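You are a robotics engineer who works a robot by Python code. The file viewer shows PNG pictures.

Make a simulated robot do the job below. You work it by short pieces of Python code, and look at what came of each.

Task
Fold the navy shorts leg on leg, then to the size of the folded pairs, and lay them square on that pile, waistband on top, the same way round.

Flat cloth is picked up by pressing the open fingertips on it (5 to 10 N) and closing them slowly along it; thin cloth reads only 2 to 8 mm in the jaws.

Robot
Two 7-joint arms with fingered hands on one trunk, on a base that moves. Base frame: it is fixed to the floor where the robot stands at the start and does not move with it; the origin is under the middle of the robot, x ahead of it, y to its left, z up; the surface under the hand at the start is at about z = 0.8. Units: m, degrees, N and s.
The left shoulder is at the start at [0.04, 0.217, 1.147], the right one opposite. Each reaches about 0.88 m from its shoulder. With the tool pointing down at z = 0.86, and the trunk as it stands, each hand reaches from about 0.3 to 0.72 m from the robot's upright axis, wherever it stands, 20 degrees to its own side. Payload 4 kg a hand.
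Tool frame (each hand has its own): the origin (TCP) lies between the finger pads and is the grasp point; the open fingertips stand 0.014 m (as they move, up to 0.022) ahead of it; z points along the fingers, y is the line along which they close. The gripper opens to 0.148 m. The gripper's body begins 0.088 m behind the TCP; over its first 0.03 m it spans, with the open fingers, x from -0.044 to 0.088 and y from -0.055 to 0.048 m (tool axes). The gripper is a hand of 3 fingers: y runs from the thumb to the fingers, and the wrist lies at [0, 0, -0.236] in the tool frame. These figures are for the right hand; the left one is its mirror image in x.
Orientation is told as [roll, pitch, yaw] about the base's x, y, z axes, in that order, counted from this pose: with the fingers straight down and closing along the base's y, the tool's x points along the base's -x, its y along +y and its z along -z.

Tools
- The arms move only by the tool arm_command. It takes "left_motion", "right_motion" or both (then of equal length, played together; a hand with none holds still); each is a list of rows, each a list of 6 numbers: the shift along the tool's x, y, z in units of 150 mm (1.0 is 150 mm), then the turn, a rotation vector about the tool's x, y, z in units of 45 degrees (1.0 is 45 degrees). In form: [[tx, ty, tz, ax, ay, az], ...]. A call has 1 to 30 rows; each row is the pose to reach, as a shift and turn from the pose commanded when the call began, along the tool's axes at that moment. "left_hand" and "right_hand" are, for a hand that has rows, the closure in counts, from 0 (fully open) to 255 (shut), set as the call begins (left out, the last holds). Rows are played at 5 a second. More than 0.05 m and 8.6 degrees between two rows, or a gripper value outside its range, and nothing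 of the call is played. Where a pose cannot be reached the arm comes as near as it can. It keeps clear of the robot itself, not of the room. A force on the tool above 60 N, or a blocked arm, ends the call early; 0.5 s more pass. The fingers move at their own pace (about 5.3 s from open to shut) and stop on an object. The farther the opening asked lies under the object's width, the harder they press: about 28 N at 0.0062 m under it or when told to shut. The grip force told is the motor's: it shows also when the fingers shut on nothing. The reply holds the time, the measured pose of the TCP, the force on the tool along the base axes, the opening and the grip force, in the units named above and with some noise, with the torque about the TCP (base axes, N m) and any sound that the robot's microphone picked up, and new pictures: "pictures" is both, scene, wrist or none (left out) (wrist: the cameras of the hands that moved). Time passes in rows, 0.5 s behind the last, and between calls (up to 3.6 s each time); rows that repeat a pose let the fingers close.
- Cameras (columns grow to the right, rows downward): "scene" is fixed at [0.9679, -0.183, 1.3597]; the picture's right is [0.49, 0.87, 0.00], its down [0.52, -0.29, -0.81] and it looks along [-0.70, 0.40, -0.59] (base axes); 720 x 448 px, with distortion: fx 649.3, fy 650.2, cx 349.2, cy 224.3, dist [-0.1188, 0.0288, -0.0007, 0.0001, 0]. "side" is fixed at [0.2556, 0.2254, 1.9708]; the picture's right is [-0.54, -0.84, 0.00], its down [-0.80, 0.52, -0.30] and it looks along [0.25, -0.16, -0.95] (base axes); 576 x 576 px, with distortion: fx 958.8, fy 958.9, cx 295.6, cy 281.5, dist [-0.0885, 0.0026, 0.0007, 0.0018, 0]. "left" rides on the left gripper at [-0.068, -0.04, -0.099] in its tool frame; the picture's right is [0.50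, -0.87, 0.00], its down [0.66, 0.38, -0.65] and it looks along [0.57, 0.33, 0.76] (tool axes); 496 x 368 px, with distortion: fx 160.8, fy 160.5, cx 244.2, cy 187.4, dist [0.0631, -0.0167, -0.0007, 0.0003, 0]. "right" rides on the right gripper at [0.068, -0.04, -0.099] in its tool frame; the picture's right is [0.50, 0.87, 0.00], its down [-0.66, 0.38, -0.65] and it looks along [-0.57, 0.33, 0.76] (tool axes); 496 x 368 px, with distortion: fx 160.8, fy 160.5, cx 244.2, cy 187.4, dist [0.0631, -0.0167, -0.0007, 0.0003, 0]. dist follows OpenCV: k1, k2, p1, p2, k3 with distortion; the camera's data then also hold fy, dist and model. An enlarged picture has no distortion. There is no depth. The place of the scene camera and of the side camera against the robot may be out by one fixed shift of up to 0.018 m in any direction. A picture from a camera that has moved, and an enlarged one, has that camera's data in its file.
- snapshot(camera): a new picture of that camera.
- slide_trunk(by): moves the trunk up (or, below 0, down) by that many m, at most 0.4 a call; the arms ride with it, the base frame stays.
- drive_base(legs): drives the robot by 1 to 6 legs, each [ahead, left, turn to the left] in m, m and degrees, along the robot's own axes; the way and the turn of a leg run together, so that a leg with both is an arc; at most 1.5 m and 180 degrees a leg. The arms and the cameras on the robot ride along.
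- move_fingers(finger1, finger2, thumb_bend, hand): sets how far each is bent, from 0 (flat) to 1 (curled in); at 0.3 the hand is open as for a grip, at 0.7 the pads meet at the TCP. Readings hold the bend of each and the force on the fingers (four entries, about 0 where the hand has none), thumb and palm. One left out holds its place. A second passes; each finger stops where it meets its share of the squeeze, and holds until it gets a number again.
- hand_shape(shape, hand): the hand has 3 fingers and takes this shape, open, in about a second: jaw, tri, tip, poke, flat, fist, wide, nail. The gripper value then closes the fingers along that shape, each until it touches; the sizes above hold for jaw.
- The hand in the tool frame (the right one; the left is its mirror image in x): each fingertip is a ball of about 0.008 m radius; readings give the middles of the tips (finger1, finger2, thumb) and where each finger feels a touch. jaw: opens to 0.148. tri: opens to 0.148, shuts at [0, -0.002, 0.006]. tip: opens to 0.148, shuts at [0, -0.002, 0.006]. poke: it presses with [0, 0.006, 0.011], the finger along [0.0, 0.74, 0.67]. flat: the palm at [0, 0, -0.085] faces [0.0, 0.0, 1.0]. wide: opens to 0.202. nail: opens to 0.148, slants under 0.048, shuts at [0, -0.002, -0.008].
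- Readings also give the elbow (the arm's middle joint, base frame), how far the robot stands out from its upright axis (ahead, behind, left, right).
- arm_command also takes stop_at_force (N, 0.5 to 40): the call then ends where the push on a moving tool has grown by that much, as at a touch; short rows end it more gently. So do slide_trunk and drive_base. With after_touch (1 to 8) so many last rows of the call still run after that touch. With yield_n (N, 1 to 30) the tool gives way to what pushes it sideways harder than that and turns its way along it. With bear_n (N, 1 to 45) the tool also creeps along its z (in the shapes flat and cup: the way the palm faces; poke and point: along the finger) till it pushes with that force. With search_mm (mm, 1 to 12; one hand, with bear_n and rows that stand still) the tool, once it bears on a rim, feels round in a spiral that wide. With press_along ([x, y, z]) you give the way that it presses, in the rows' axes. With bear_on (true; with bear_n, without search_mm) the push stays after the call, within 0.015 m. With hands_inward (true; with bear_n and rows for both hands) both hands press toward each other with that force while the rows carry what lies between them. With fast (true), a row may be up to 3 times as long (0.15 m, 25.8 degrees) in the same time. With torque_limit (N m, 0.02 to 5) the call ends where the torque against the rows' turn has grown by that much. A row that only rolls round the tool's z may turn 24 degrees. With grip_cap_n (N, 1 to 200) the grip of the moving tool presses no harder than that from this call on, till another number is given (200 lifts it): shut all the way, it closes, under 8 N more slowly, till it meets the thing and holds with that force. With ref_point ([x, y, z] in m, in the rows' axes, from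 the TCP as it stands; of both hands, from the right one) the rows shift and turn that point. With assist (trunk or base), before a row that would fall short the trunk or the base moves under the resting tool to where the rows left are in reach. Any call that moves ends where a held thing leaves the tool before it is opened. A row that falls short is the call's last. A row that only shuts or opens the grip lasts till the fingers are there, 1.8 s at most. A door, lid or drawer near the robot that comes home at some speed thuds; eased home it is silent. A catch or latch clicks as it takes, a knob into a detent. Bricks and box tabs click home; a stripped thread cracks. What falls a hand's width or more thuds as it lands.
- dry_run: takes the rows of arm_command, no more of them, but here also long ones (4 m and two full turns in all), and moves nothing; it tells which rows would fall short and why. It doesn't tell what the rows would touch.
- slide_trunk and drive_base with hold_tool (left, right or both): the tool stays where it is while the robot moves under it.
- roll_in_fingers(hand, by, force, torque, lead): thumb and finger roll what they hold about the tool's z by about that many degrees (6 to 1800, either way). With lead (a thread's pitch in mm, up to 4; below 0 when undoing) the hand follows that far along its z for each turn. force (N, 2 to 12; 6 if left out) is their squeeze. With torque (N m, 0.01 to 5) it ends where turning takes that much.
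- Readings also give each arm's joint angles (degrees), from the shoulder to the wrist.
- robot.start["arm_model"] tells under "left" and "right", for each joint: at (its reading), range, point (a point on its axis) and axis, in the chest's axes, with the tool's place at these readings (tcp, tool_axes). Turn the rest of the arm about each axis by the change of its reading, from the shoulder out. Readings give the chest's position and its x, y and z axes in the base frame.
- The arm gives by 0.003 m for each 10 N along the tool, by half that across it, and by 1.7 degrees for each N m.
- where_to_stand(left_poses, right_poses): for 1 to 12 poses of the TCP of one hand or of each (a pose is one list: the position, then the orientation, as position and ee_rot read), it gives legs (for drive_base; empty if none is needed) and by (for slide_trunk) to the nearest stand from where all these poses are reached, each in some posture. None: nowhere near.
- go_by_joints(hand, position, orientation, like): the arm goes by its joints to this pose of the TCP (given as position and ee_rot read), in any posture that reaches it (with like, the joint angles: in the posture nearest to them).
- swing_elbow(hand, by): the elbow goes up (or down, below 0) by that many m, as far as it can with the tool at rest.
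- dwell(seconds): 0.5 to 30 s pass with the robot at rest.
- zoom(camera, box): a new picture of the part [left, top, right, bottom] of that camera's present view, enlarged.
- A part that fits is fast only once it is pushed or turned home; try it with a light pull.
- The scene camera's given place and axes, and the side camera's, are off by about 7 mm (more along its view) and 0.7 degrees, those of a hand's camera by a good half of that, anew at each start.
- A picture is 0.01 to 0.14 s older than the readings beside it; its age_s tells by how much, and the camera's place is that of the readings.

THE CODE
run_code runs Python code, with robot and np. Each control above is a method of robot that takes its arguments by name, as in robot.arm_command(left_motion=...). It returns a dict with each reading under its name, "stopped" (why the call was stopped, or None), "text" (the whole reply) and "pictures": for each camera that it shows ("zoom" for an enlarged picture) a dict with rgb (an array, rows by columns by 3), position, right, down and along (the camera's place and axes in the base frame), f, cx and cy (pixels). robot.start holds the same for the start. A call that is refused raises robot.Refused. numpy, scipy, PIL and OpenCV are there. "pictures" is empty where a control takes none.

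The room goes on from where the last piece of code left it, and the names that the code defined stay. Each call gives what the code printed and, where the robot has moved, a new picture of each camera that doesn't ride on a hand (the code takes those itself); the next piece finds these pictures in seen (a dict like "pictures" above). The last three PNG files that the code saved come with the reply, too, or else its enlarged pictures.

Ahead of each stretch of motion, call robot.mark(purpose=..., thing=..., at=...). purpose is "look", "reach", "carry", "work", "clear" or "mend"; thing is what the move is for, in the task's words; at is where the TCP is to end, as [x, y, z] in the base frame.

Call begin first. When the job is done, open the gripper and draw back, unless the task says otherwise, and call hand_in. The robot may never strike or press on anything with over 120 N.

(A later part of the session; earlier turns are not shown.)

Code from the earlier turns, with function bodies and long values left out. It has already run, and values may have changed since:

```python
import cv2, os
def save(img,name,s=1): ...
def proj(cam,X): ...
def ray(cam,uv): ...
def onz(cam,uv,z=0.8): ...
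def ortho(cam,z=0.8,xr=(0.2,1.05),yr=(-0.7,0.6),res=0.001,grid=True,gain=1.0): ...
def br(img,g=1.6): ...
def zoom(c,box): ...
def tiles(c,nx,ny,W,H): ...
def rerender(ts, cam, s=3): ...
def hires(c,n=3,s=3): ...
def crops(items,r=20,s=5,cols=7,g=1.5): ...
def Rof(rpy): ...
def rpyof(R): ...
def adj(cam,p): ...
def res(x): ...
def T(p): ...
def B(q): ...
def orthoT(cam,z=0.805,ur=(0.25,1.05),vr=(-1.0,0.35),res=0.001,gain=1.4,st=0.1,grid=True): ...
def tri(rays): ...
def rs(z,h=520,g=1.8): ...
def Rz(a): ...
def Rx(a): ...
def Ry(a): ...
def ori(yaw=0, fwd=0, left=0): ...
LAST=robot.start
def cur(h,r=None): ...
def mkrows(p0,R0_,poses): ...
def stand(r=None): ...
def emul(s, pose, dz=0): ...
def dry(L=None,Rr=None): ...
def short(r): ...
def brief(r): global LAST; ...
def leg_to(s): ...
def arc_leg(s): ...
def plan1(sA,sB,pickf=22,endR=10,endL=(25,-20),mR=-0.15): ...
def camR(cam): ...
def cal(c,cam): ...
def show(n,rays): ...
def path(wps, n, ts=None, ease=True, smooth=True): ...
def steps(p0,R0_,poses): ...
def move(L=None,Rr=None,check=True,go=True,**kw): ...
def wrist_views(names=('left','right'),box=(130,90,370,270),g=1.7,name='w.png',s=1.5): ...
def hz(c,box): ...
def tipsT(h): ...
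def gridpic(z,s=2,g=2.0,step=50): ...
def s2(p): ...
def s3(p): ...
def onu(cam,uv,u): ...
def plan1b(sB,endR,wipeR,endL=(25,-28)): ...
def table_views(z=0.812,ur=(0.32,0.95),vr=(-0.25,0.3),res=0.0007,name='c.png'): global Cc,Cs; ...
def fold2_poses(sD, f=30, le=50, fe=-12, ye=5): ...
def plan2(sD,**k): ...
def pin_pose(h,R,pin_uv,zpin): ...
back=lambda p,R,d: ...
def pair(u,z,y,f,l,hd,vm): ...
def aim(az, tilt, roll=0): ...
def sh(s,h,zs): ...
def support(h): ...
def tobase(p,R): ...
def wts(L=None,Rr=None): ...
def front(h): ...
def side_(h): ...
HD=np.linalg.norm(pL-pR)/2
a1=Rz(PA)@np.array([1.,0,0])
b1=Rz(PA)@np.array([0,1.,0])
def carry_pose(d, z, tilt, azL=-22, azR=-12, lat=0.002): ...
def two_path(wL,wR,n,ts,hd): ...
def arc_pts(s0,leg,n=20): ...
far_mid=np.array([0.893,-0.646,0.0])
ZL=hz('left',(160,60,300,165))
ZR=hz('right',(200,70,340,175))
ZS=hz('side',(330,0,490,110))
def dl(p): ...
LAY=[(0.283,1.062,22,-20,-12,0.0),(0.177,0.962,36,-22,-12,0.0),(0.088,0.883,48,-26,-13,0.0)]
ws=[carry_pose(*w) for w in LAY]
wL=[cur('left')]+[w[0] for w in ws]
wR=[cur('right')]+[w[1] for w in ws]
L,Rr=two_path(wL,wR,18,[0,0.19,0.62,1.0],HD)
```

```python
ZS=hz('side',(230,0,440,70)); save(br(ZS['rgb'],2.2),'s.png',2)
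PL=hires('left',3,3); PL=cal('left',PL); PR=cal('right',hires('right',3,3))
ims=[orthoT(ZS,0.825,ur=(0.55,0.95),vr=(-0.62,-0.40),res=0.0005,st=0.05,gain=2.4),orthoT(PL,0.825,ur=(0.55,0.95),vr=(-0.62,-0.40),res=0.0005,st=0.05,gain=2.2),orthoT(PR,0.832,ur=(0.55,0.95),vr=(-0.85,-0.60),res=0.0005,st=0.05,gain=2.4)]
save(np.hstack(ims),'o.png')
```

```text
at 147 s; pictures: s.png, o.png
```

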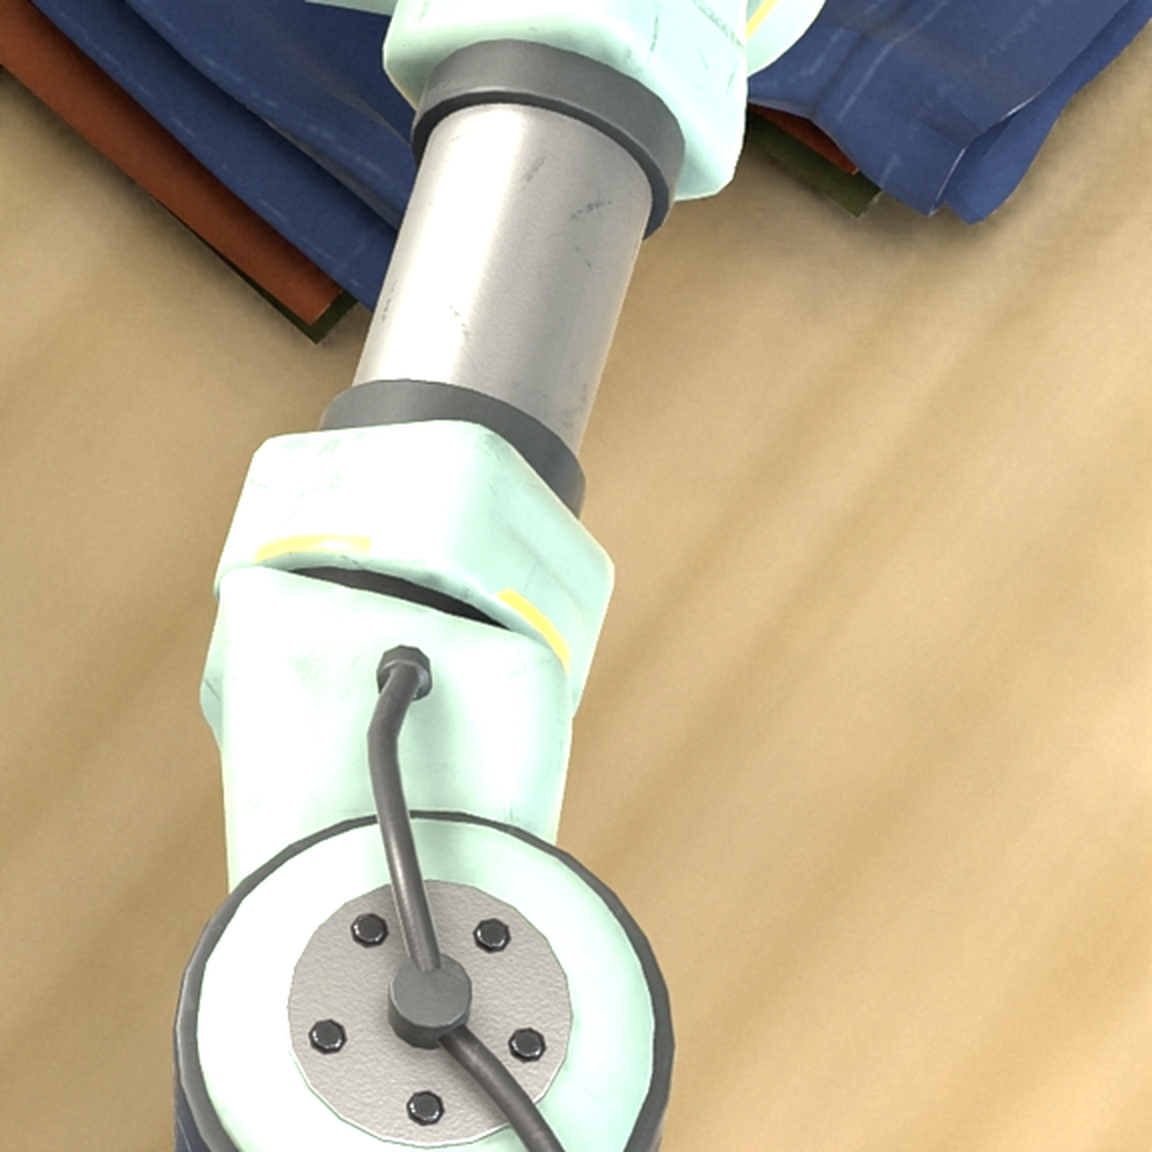

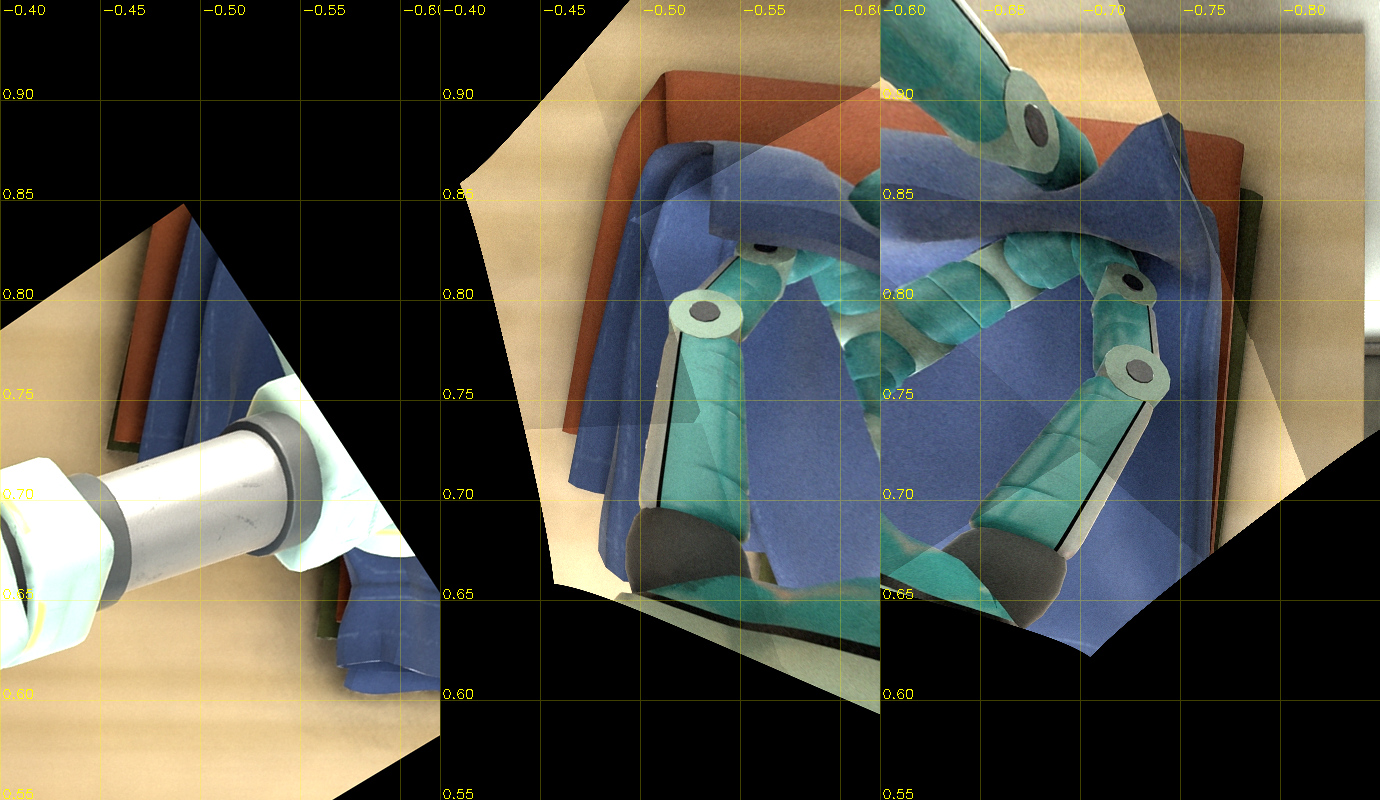

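```python
w=carry_pose(0.054,0.868,52,-28,-14,0.001)
L,Rr=two_path([cur('left'),w[0]],[cur('right'),w[1]],6,[0,1.0],HD)
r=move(L,Rr)
def look3(name='o.png'):
    global ZS,PL,PR
    ZS=hz('side',(220,0,440,110)); PL=cal('left',hires('left',3,3)); PR=cal('right',hires('right',3,3))
    ims=[orthoT(ZS,0.825,ur=(0.55,0.95),vr=(-0.62,-0.40),res=0.0005,st=0.05,gain=2.4),orthoT(PL,0.83,ur=(0.55,0.95),vr=(-0.62,-0.40),res=0.0005,st=0.05,gain=2.2),orthoT(PR,0.834,ur=(0.55,0.95),vr=(-0.85,-0.60),res=0.0005,st=0.05,gain=2.4)]
    save(np.hstack(ims),name)
look3(); wrist_views(box=(110,50,390,260),g=2.2)
```

```text
L step (np.float64(0.0077), np.float64(1.0))
R step (np.float64(0.0079), np.float64(0.8))
t 149.4 stopped: None stand [  0.096  -0.245 -20.   ] chest z 1.0288
  left p [ 0.8473 -0.5518  0.8676] dir [ 0.7  -0.37 -0.61] F [-1.5 -0.5  0.1] w 0.0061 gf 21.9 bend [0.71, 0.71, 0.66] ff [0.0, 0.0, 0.1, 0.1, 0.0, 0.0] elbow [ 0.53 -0.22  1.02]
  right p [ 0.8316 -0.7298  0.8673] dir [ 0.76 -0.19 -0.62] F [ 0.4 -2.1 -0.4] w 0.0095 gf 22.2 bend [0.71, 0.72, 0.64] ff [0.1, 0.0, 0.0, 0.0, 0.0, 0.0] elbow [ 0.37 -0.65  1.  ]
  * left joints allow a turn about the tool's z of [220.0, -150.0]
  * right joints allow a turn about the tool's z of [180.0, -180.0]
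at 150 s; pictures: scene, side, o.png, w.png
```

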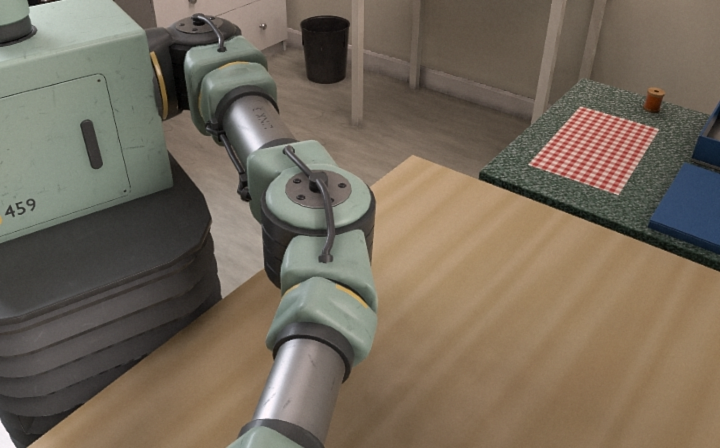

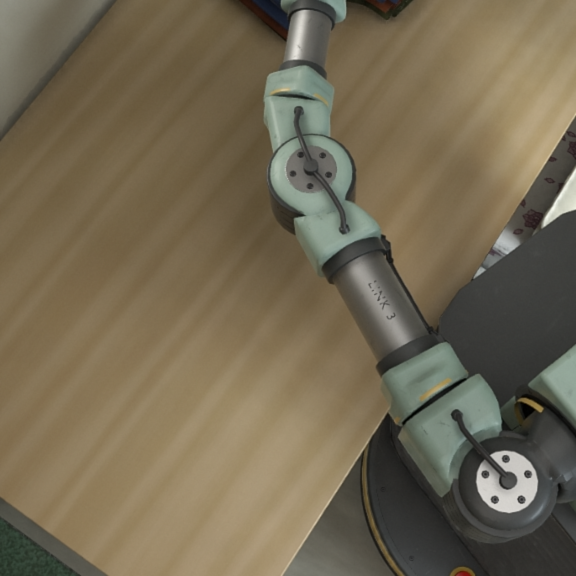

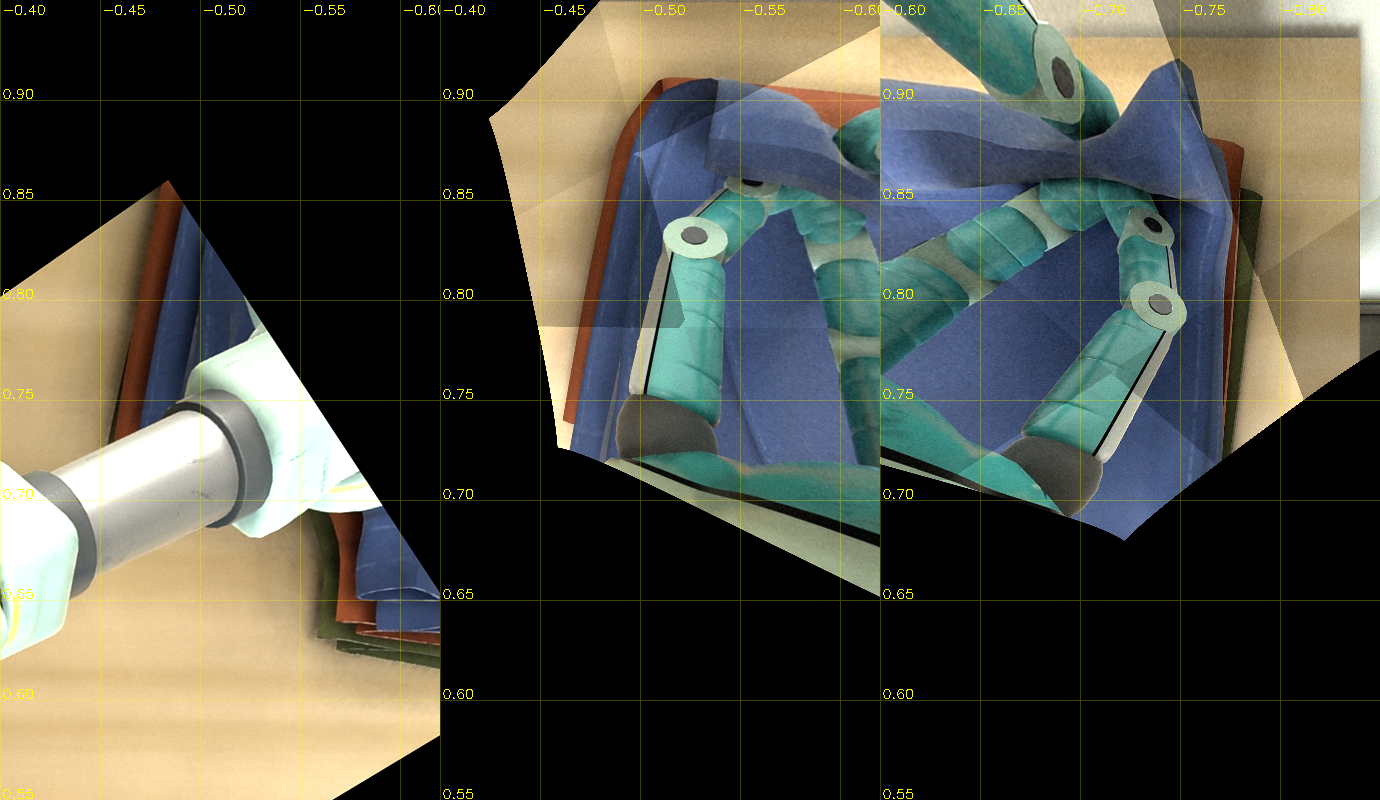

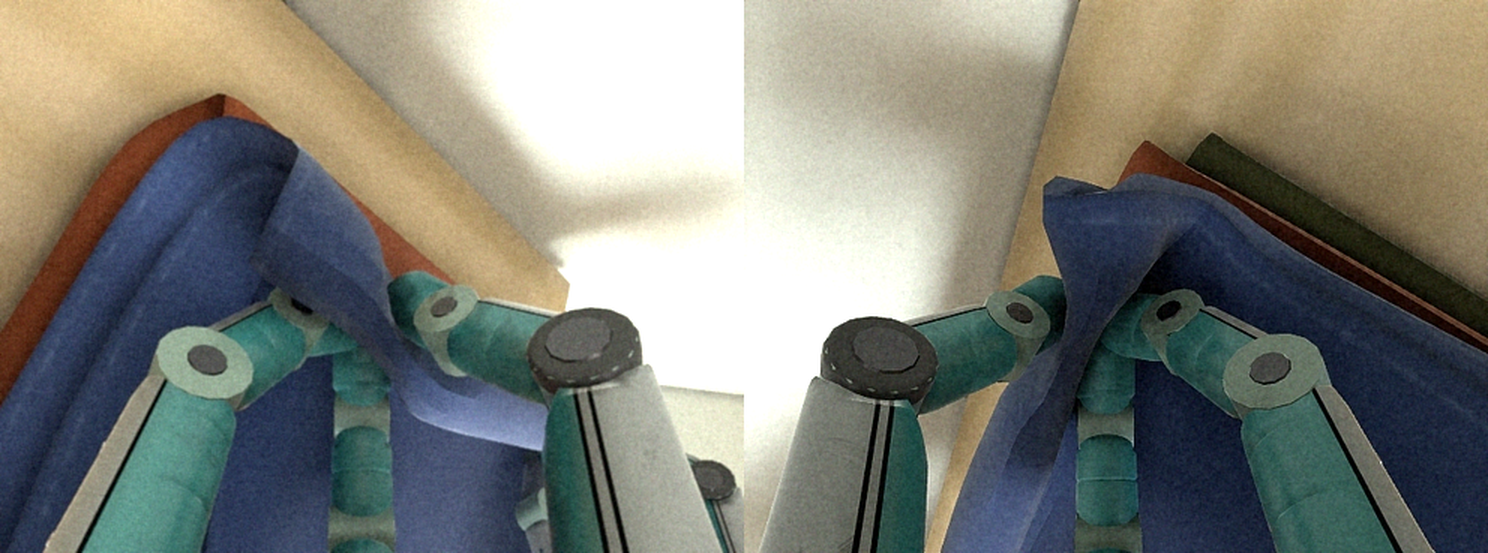

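```python
robot.mark(purpose='clear',thing='navy shorts on the pile',at=LAST['left_position'])
r=robot.move_fingers(thumb_bend=0.38,hand='left')
r=brief(robot.move_fingers(thumb_bend=0.38,hand='right'))
print(tipsT('left'),tipsT('right'))
look3(); wrist_views(box=(110,50,390,260),g=2.2)
```

```text
t 151.9 stopped: None stand [  0.096  -0.245 -20.   ] chest z 1.0288
  left p [ 0.8476 -0.5517  0.8677] dir [ 0.7  -0.37 -0.61] F [-0.8  0.   0.3] w 0.0439 gf 0.0 bend [0.74, 0.74, 0.4] ff [0.0, 0.0, 0.1, 0.0, 0.0, 0.0] elbow [ 0.53 -0.22  1.02]
  right p [ 0.8315 -0.7301  0.8675] dir [ 0.76 -0.19 -0.62] F [ 0.9 -3.1 -0.6] w 0.0406 gf 0.1 bend [0.73, 0.74, 0.44] ff [0.0, 0.1, 0.1, 0.0, 0.1, 0.0] elbow [ 0.37 -0.65  1.  ]
[[0.8571, -0.5513, 0.8745], [0.8517, -0.5597, 0.8744], [0.8891, -0.5741, 0.9187]] [[0.8366, -0.7371, 0.8729], [0.8374, -0.7276, 0.8732], [0.8766, -0.7407, 0.9143]]
at 152 s; pictures: scene, side, o.png, w.png
```

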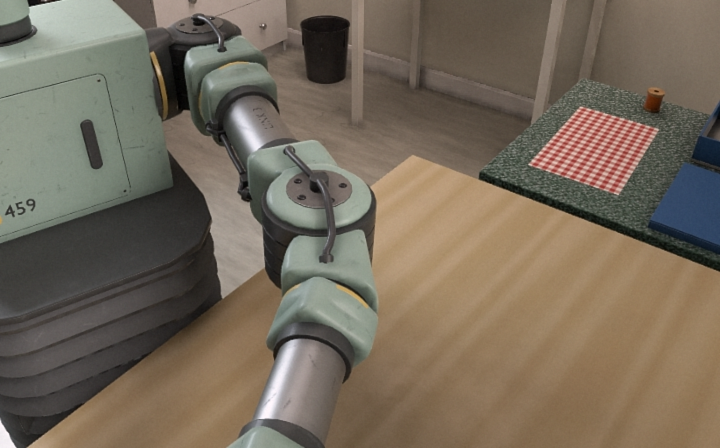

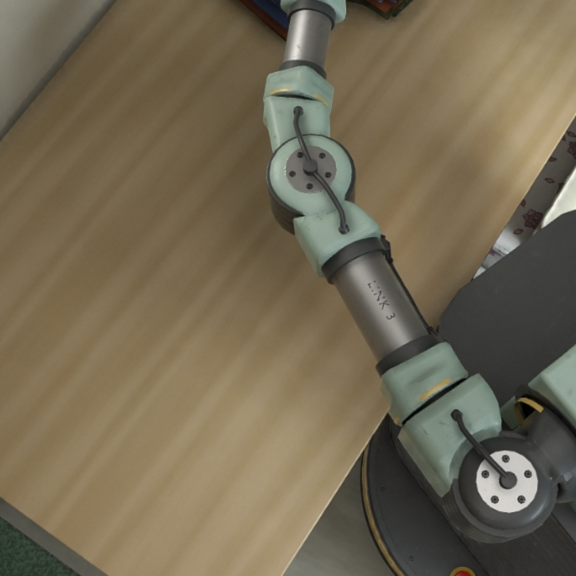

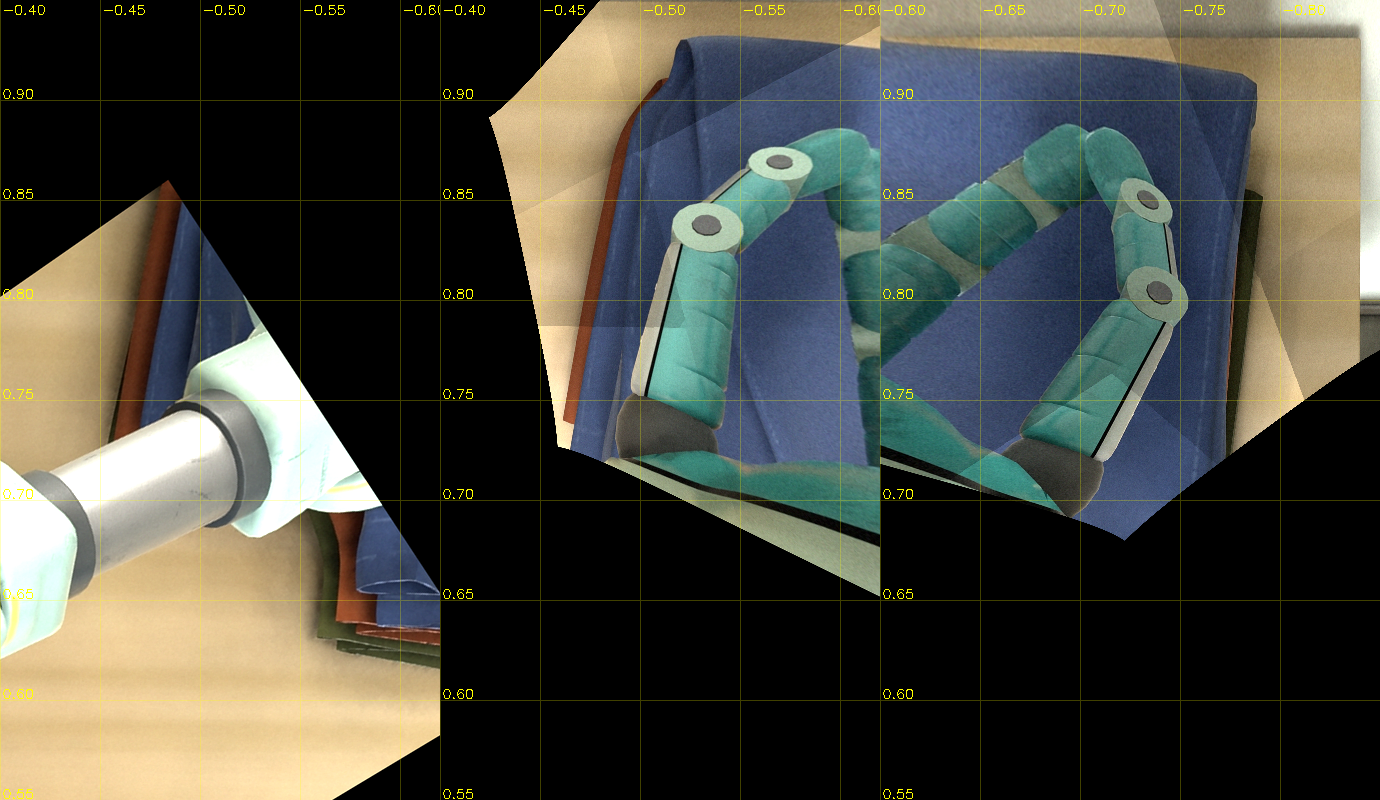

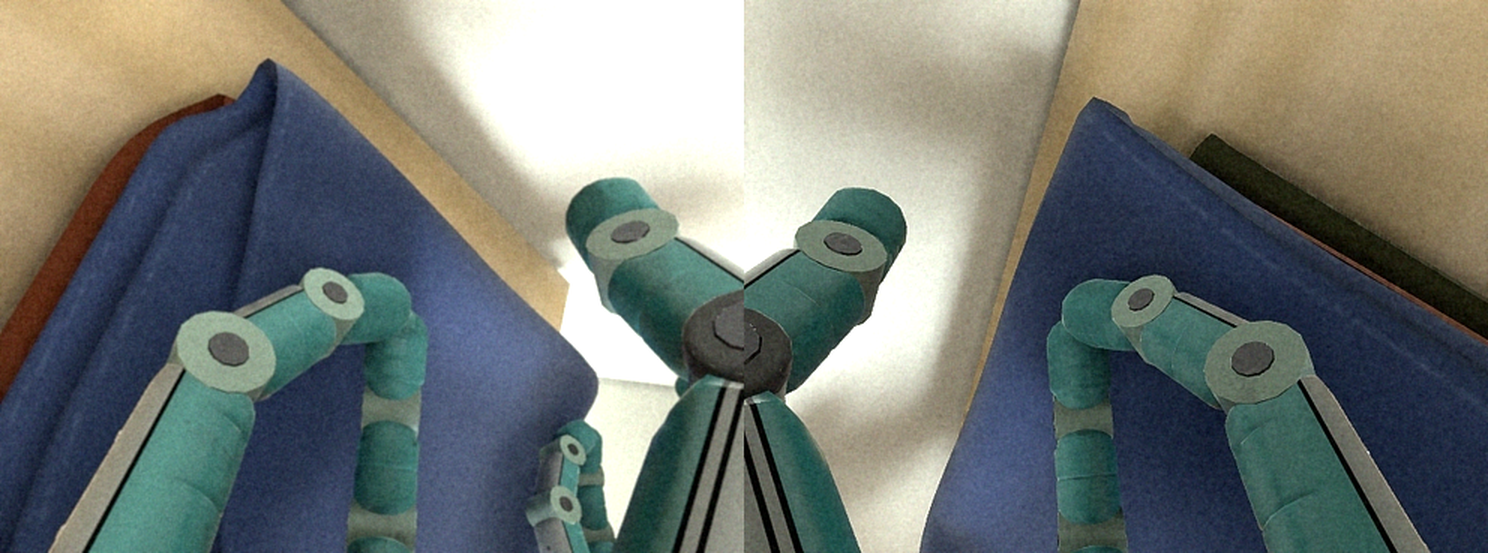

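```python
def pair(d,z,tilt,azL,azR,hd,lat=0.0):
    c=far_mid-a1*d+b1*lat+[0,0,z]
    return (c+b1*hd,aim(azL,tilt)),(c-b1*hd,aim(azR,tilt))
w1=pair(0.085,0.915,47,-27,-13,0.094); w2=pair(0.27,1.03,28,-20,-10,0.125)
L=path([cur('left'),w1[0],w2[0]],12,ts=[0,0.25,1]); Rr=path([cur('right'),w1[1],w2[1]],12,ts=[0,0.25,1])
robot.mark(purpose='clear',thing='navy shorts on the pile',at=B(w2[0][0]).round(3).tolist())
r=move(L,Rr,left_hand=0,right_hand=0)
wrist_views(box=(0,0,496,368),g=2.0)
```

```text
L step (np.float64(0.0306), np.float64(2.9))
R step (np.float64(0.0305), np.float64(2.7))
t 155.9 stopped: None stand [  0.096  -0.245 -20.   ] chest z 1.0288
  left p [ 0.6353 -0.4955  1.0308] dir [ 0.44 -0.16 -0.88] F [-0.8 -0.4  0.1] w 0.1477 gf 0.0 bend [0.3, 0.29, 0.3] ff [0.0, 0.0, 0.1, 0.0, 0.0, 0.0] elbow [ 0.51 -0.18  1.19]
  right p [ 0.6118 -0.7446  1.0301] dir [ 0.46 -0.08 -0.88] F [ 0.5 -1.  -0.4] w 0.1476 gf 0.1 bend [0.3, 0.3, 0.3] ff [0.0, 0.1, 0.0, 0.0, 0.0, 0.1] elbow [ 0.24 -0.76  1.14]
  * left joints allow a turn about the tool's z of [210.0, -150.0]
  * right joints allow a turn about the tool's z of [200.0, -160.0]
at 156 s; pictures: scene, side, w.png
```

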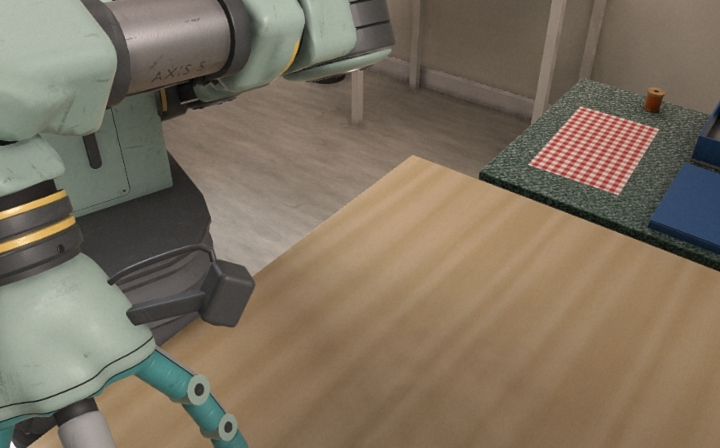

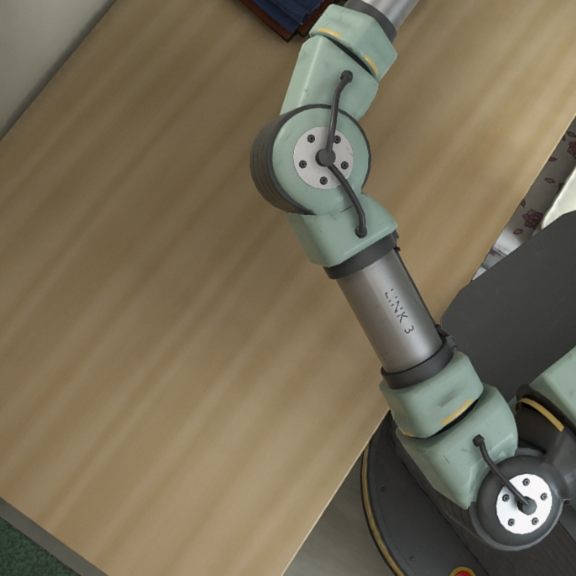

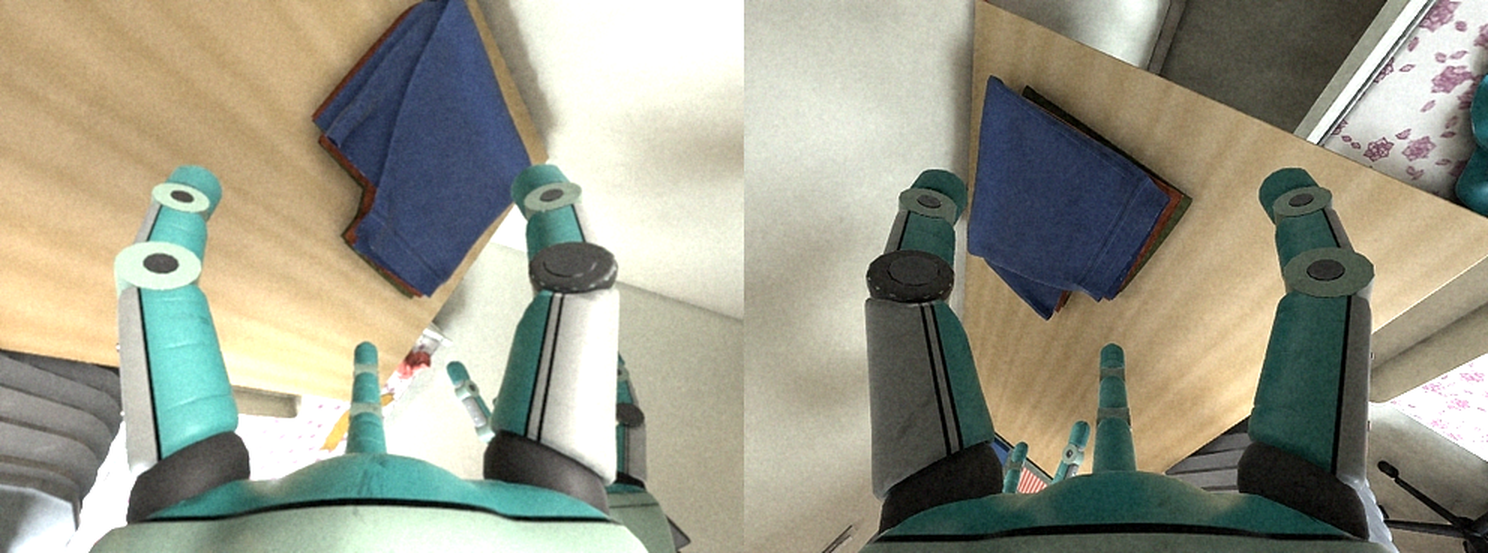

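```python
def avgz(c,box,n=4):
    zs=[hz(c,box) for _ in range(n)]; z=dict(zs[0]); z['rgb']=np.mean([q['rgb'].astype(float) for q in zs],0).astype(np.uint8); return z
QL=avgz('left',(160,-0,420,205)); QR=avgz('right',(110,35,350,220))
save(np.hstack([cv2.resize(br(QL['rgb'],2.4),None,fx=1.5,fy=1.5,interpolation=cv2.INTER_CUBIC)[:550],cv2.resize(br(QR['rgb'],2.8),None,fx=1.5,fy=1.5,interpolation=cv2.INTER_CUBIC)[:550]]),'z.png')
ims=[orthoT(c,0.846,ur=(0.55,0.98),vr=(-0.85,-0.42),res=0.0006,st=0.05,gain=2.6) for c in (QL,QR)]
save(np.hstack(ims),'o.png')
print(QL['rgb'].shape,QR['rgb'].shape)
```

```text
(369, 496, 3) (369, 496, 3)
at 156 s; pictures: z.png, o.png
```

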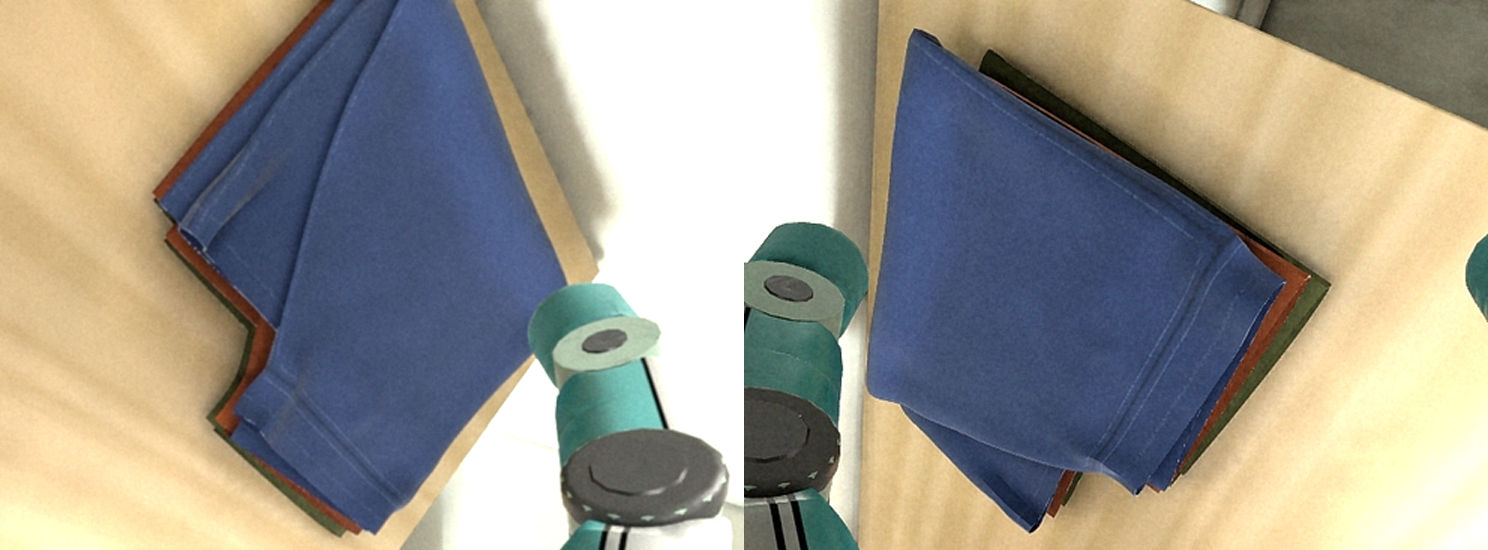

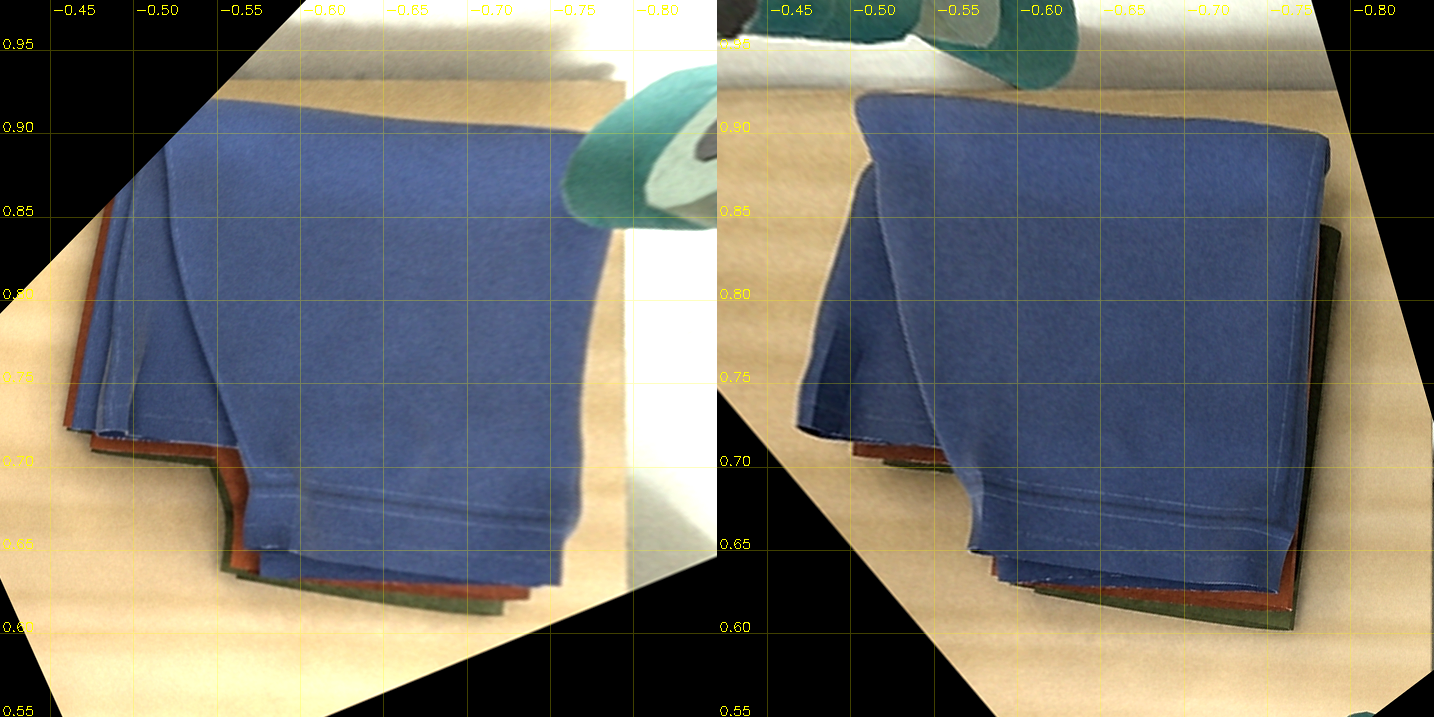

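```python
def viaortho(c,u,v,z): return proj(c,B(np.array([u,v,z])))
def tr(nm,rays):
    X,e=tri([(c,np.array(p,float)) for c,p in rays]); print(nm,T(X).round(4),'d,lat',dl(T(X))[:2],e); return T(X)
tr('navy waist near-right',[(QL,(376/1.5,533/1.5)),(QR,((1283-744)/1.5,283/1.5))])
tr('navy waist near-left top',[(QL,(236/1.5,408/1.5)),(QR,((1138-744)/1.5,492/1.5))])
tr('navy waist near-left low',[(QL,(230/1.5,437/1.5)),(QR,((1160-744)/1.5,490/1.5))])
tr('red near-right',[(QL,(356/1.5,532/1.5)),(QR,((1310-744)/1.5,274/1.5))])
tr('green near-right',[(QL,(341/1.5,536/1.5)),(QR,((1330-744)/1.5,285/1.5))])
tr('navy far-right',[(PR,viaortho(PR,0.912,-0.784,0.834)),(QR,((914-744)/1.5,30/1.5))])
tr('navy far-left',[(PL,viaortho(PL,0.931,-0.522,0.83)),(QR,((870-744)/1.5,393/1.5))])
tr('green far-right',[(PR,viaortho(PR,0.854,-0.789,0.834)),(QR,((989-744)/1.5,50/1.5))])
Z1=avgz('right',(150,40,250,115)); Z2=avgz('left',(200,50,320,140)); Z3=avgz('left',(215,125,315,200)); Z4=avgz('right',(230,95,330,170))
save(np.vstack([np.hstack([br(Z1['rgb'],3),br(Z4['rgb'],3)]),np.hstack([br(Z2['rgb'],2.6),br(Z3['rgb'],2.6)])]),'z.png',1.4)
```

```text
navy waist near-right [ 0.6278 -0.7552  0.8466] d,lat [ 0.2539 -0.1333] [2.2, 3.6]
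navy waist near-left top [ 0.6522 -0.5703  0.8402] d,lat [0.2468 0.0532] [2.1, 1.9]
navy waist near-left low [ 0.6352 -0.5806  0.837 ] d,lat [0.2627 0.0413] [0.5, 0.5]
red near-right [ 0.6181 -0.7613  0.8201] d,lat [ 0.2631 -0.1402] [1.2, 1.9]
green near-right [ 0.6056 -0.7591  0.8086] d,lat [ 0.2757 -0.1392] [1.3, 2.2]
navy far-right [ 0.9033 -0.7846  0.8406] d,lat [-0.023  -0.1371] [3.0, 1.0]
navy far-left [ 0.9114 -0.5112  0.8537] d,lat [-0.0059  0.1359] [5.5, 1.0]
green far-right [ 0.8754 -0.7906  0.8043] d,lat [ 0.0041 -0.1456] [2.0, 0.8]
at 156 s; pictures: z.png
```

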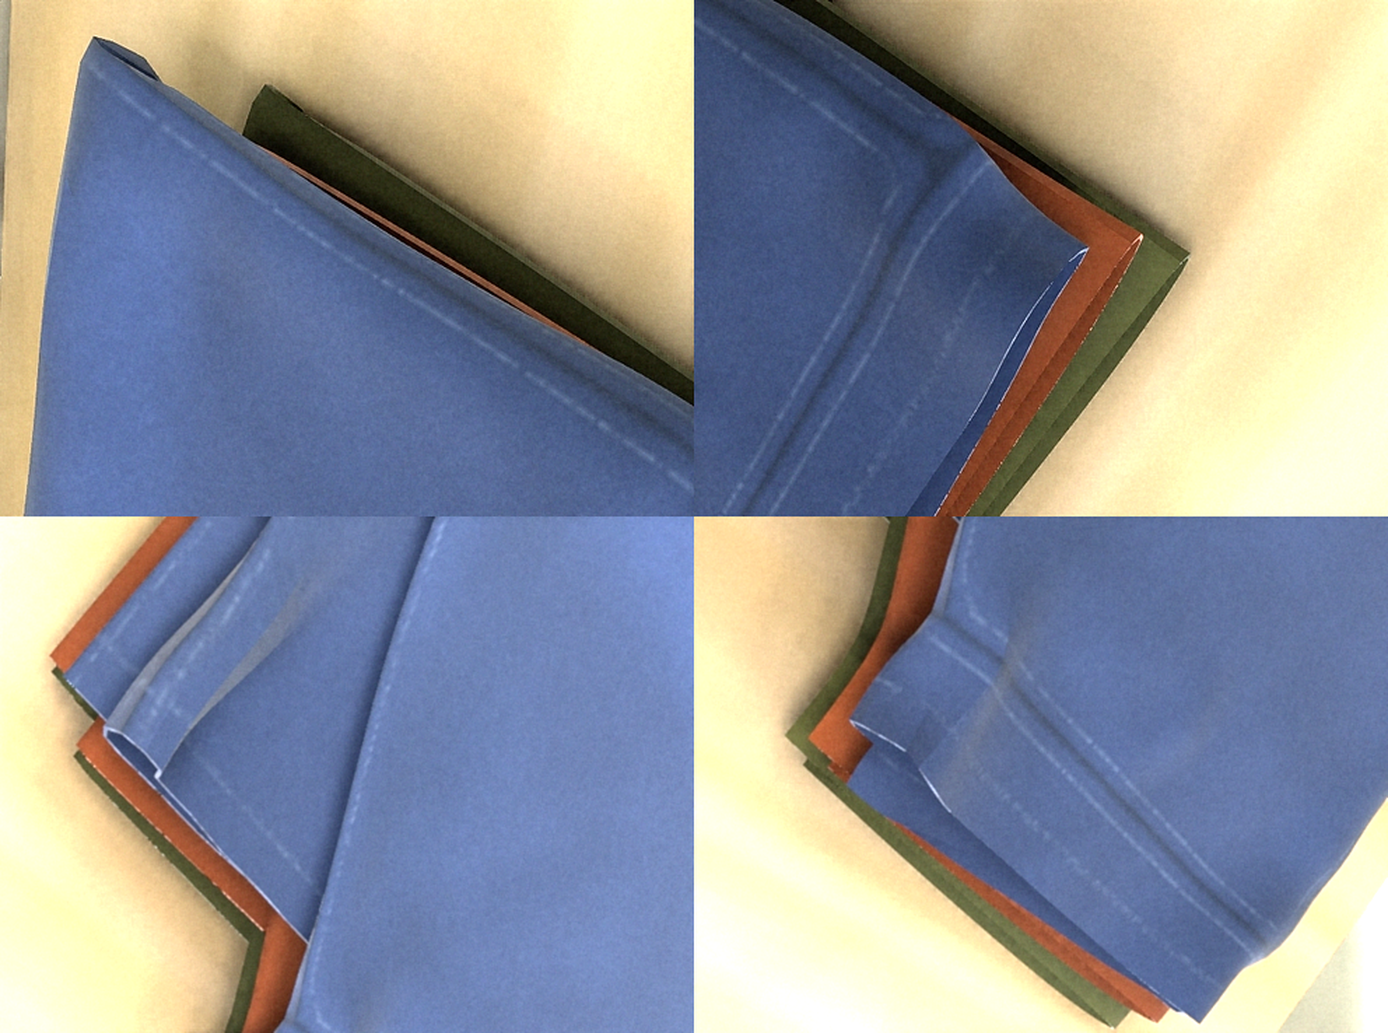

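```python
s0=robot.start['pictures']
n1=robot.snapshot(camera='scene')['pictures']['scene']['rgb']; n2=robot.snapshot(camera='side')['pictures']['side']['rgb']
top=np.hstack([s0['scene']['rgb'],n1]); bot=np.hstack([s0['side']['rgb'],n2]); bot=np.pad(bot,((0,0),(0,top.shape[1]-bot.shape[1]),(0,0)))
save(br(np.vstack([top,bot]),1.3),'a.png')
Q2=avgz('right',(110,35,350,220))
d=np.abs(cv2.GaussianBlur(Q2['rgb'],(5,5),0).astype(float)-cv2.GaussianBlur(QR['rgb'],(5,5),0)).mean(2); print('change',d.mean(),d.max())
print(tipsT('left'),tipsT('right'))
```

```text
change 0.8379556779438763 4.666666666666667
[[0.6286, -0.4173, 1.0063], [0.578, -0.5518, 1.0062], [0.7059, -0.5216, 1.0636]] [[0.566, -0.8077, 1.0053], [0.5911, -0.6696, 1.0058], [0.6861, -0.7576, 1.0634]]
at 156 s; pictures: a.png
```

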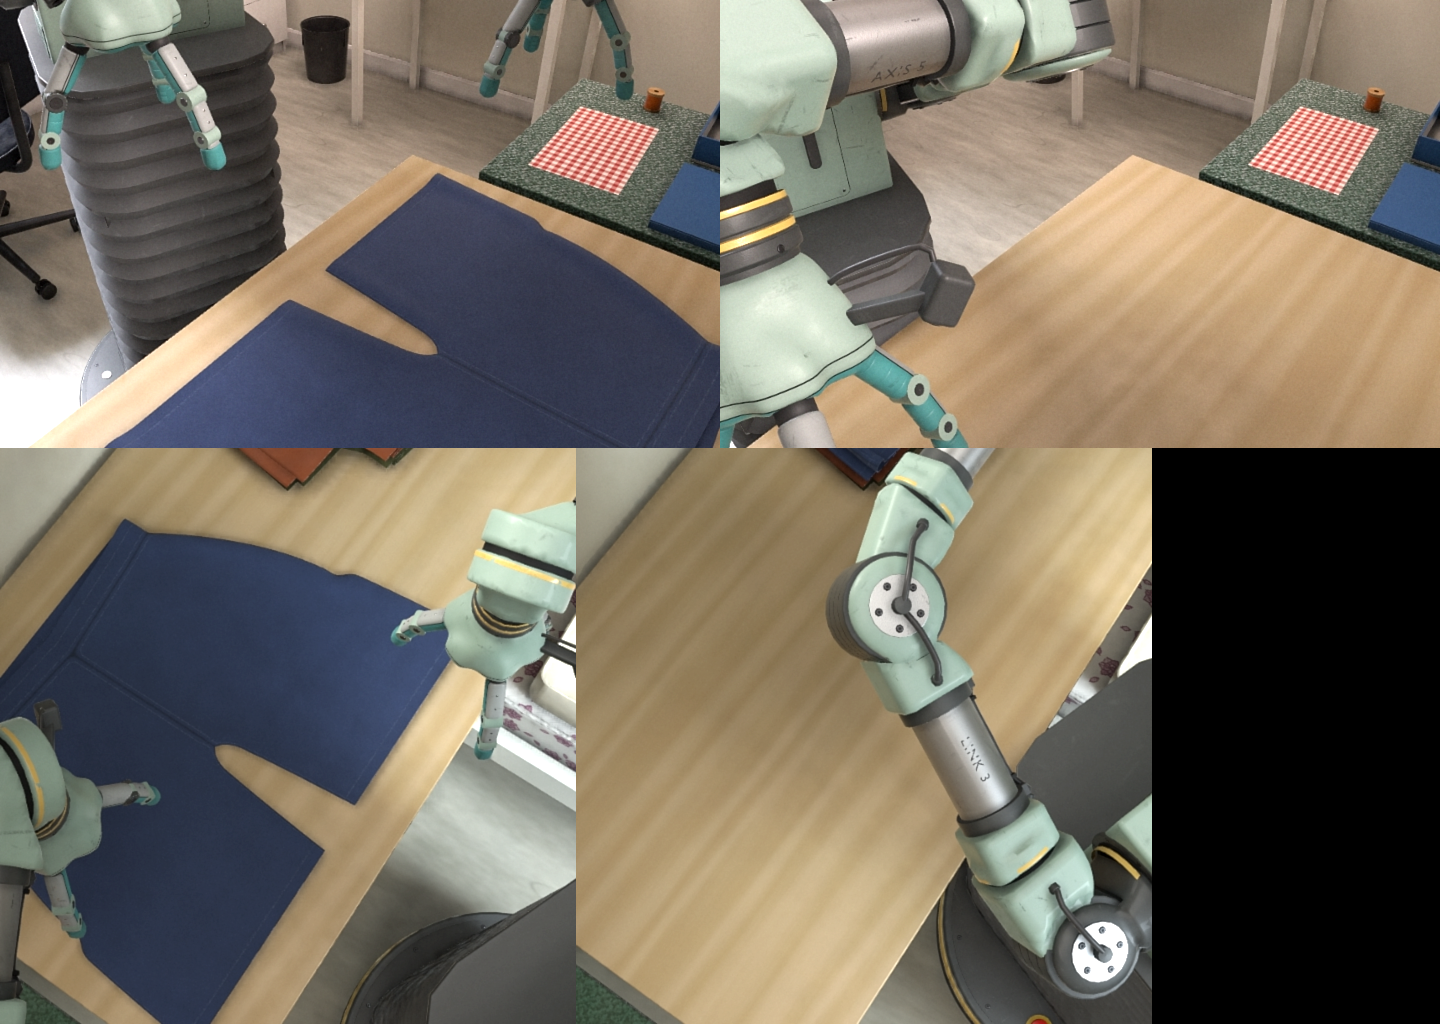

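Request:
hand_in()

```text
Handed in.
```

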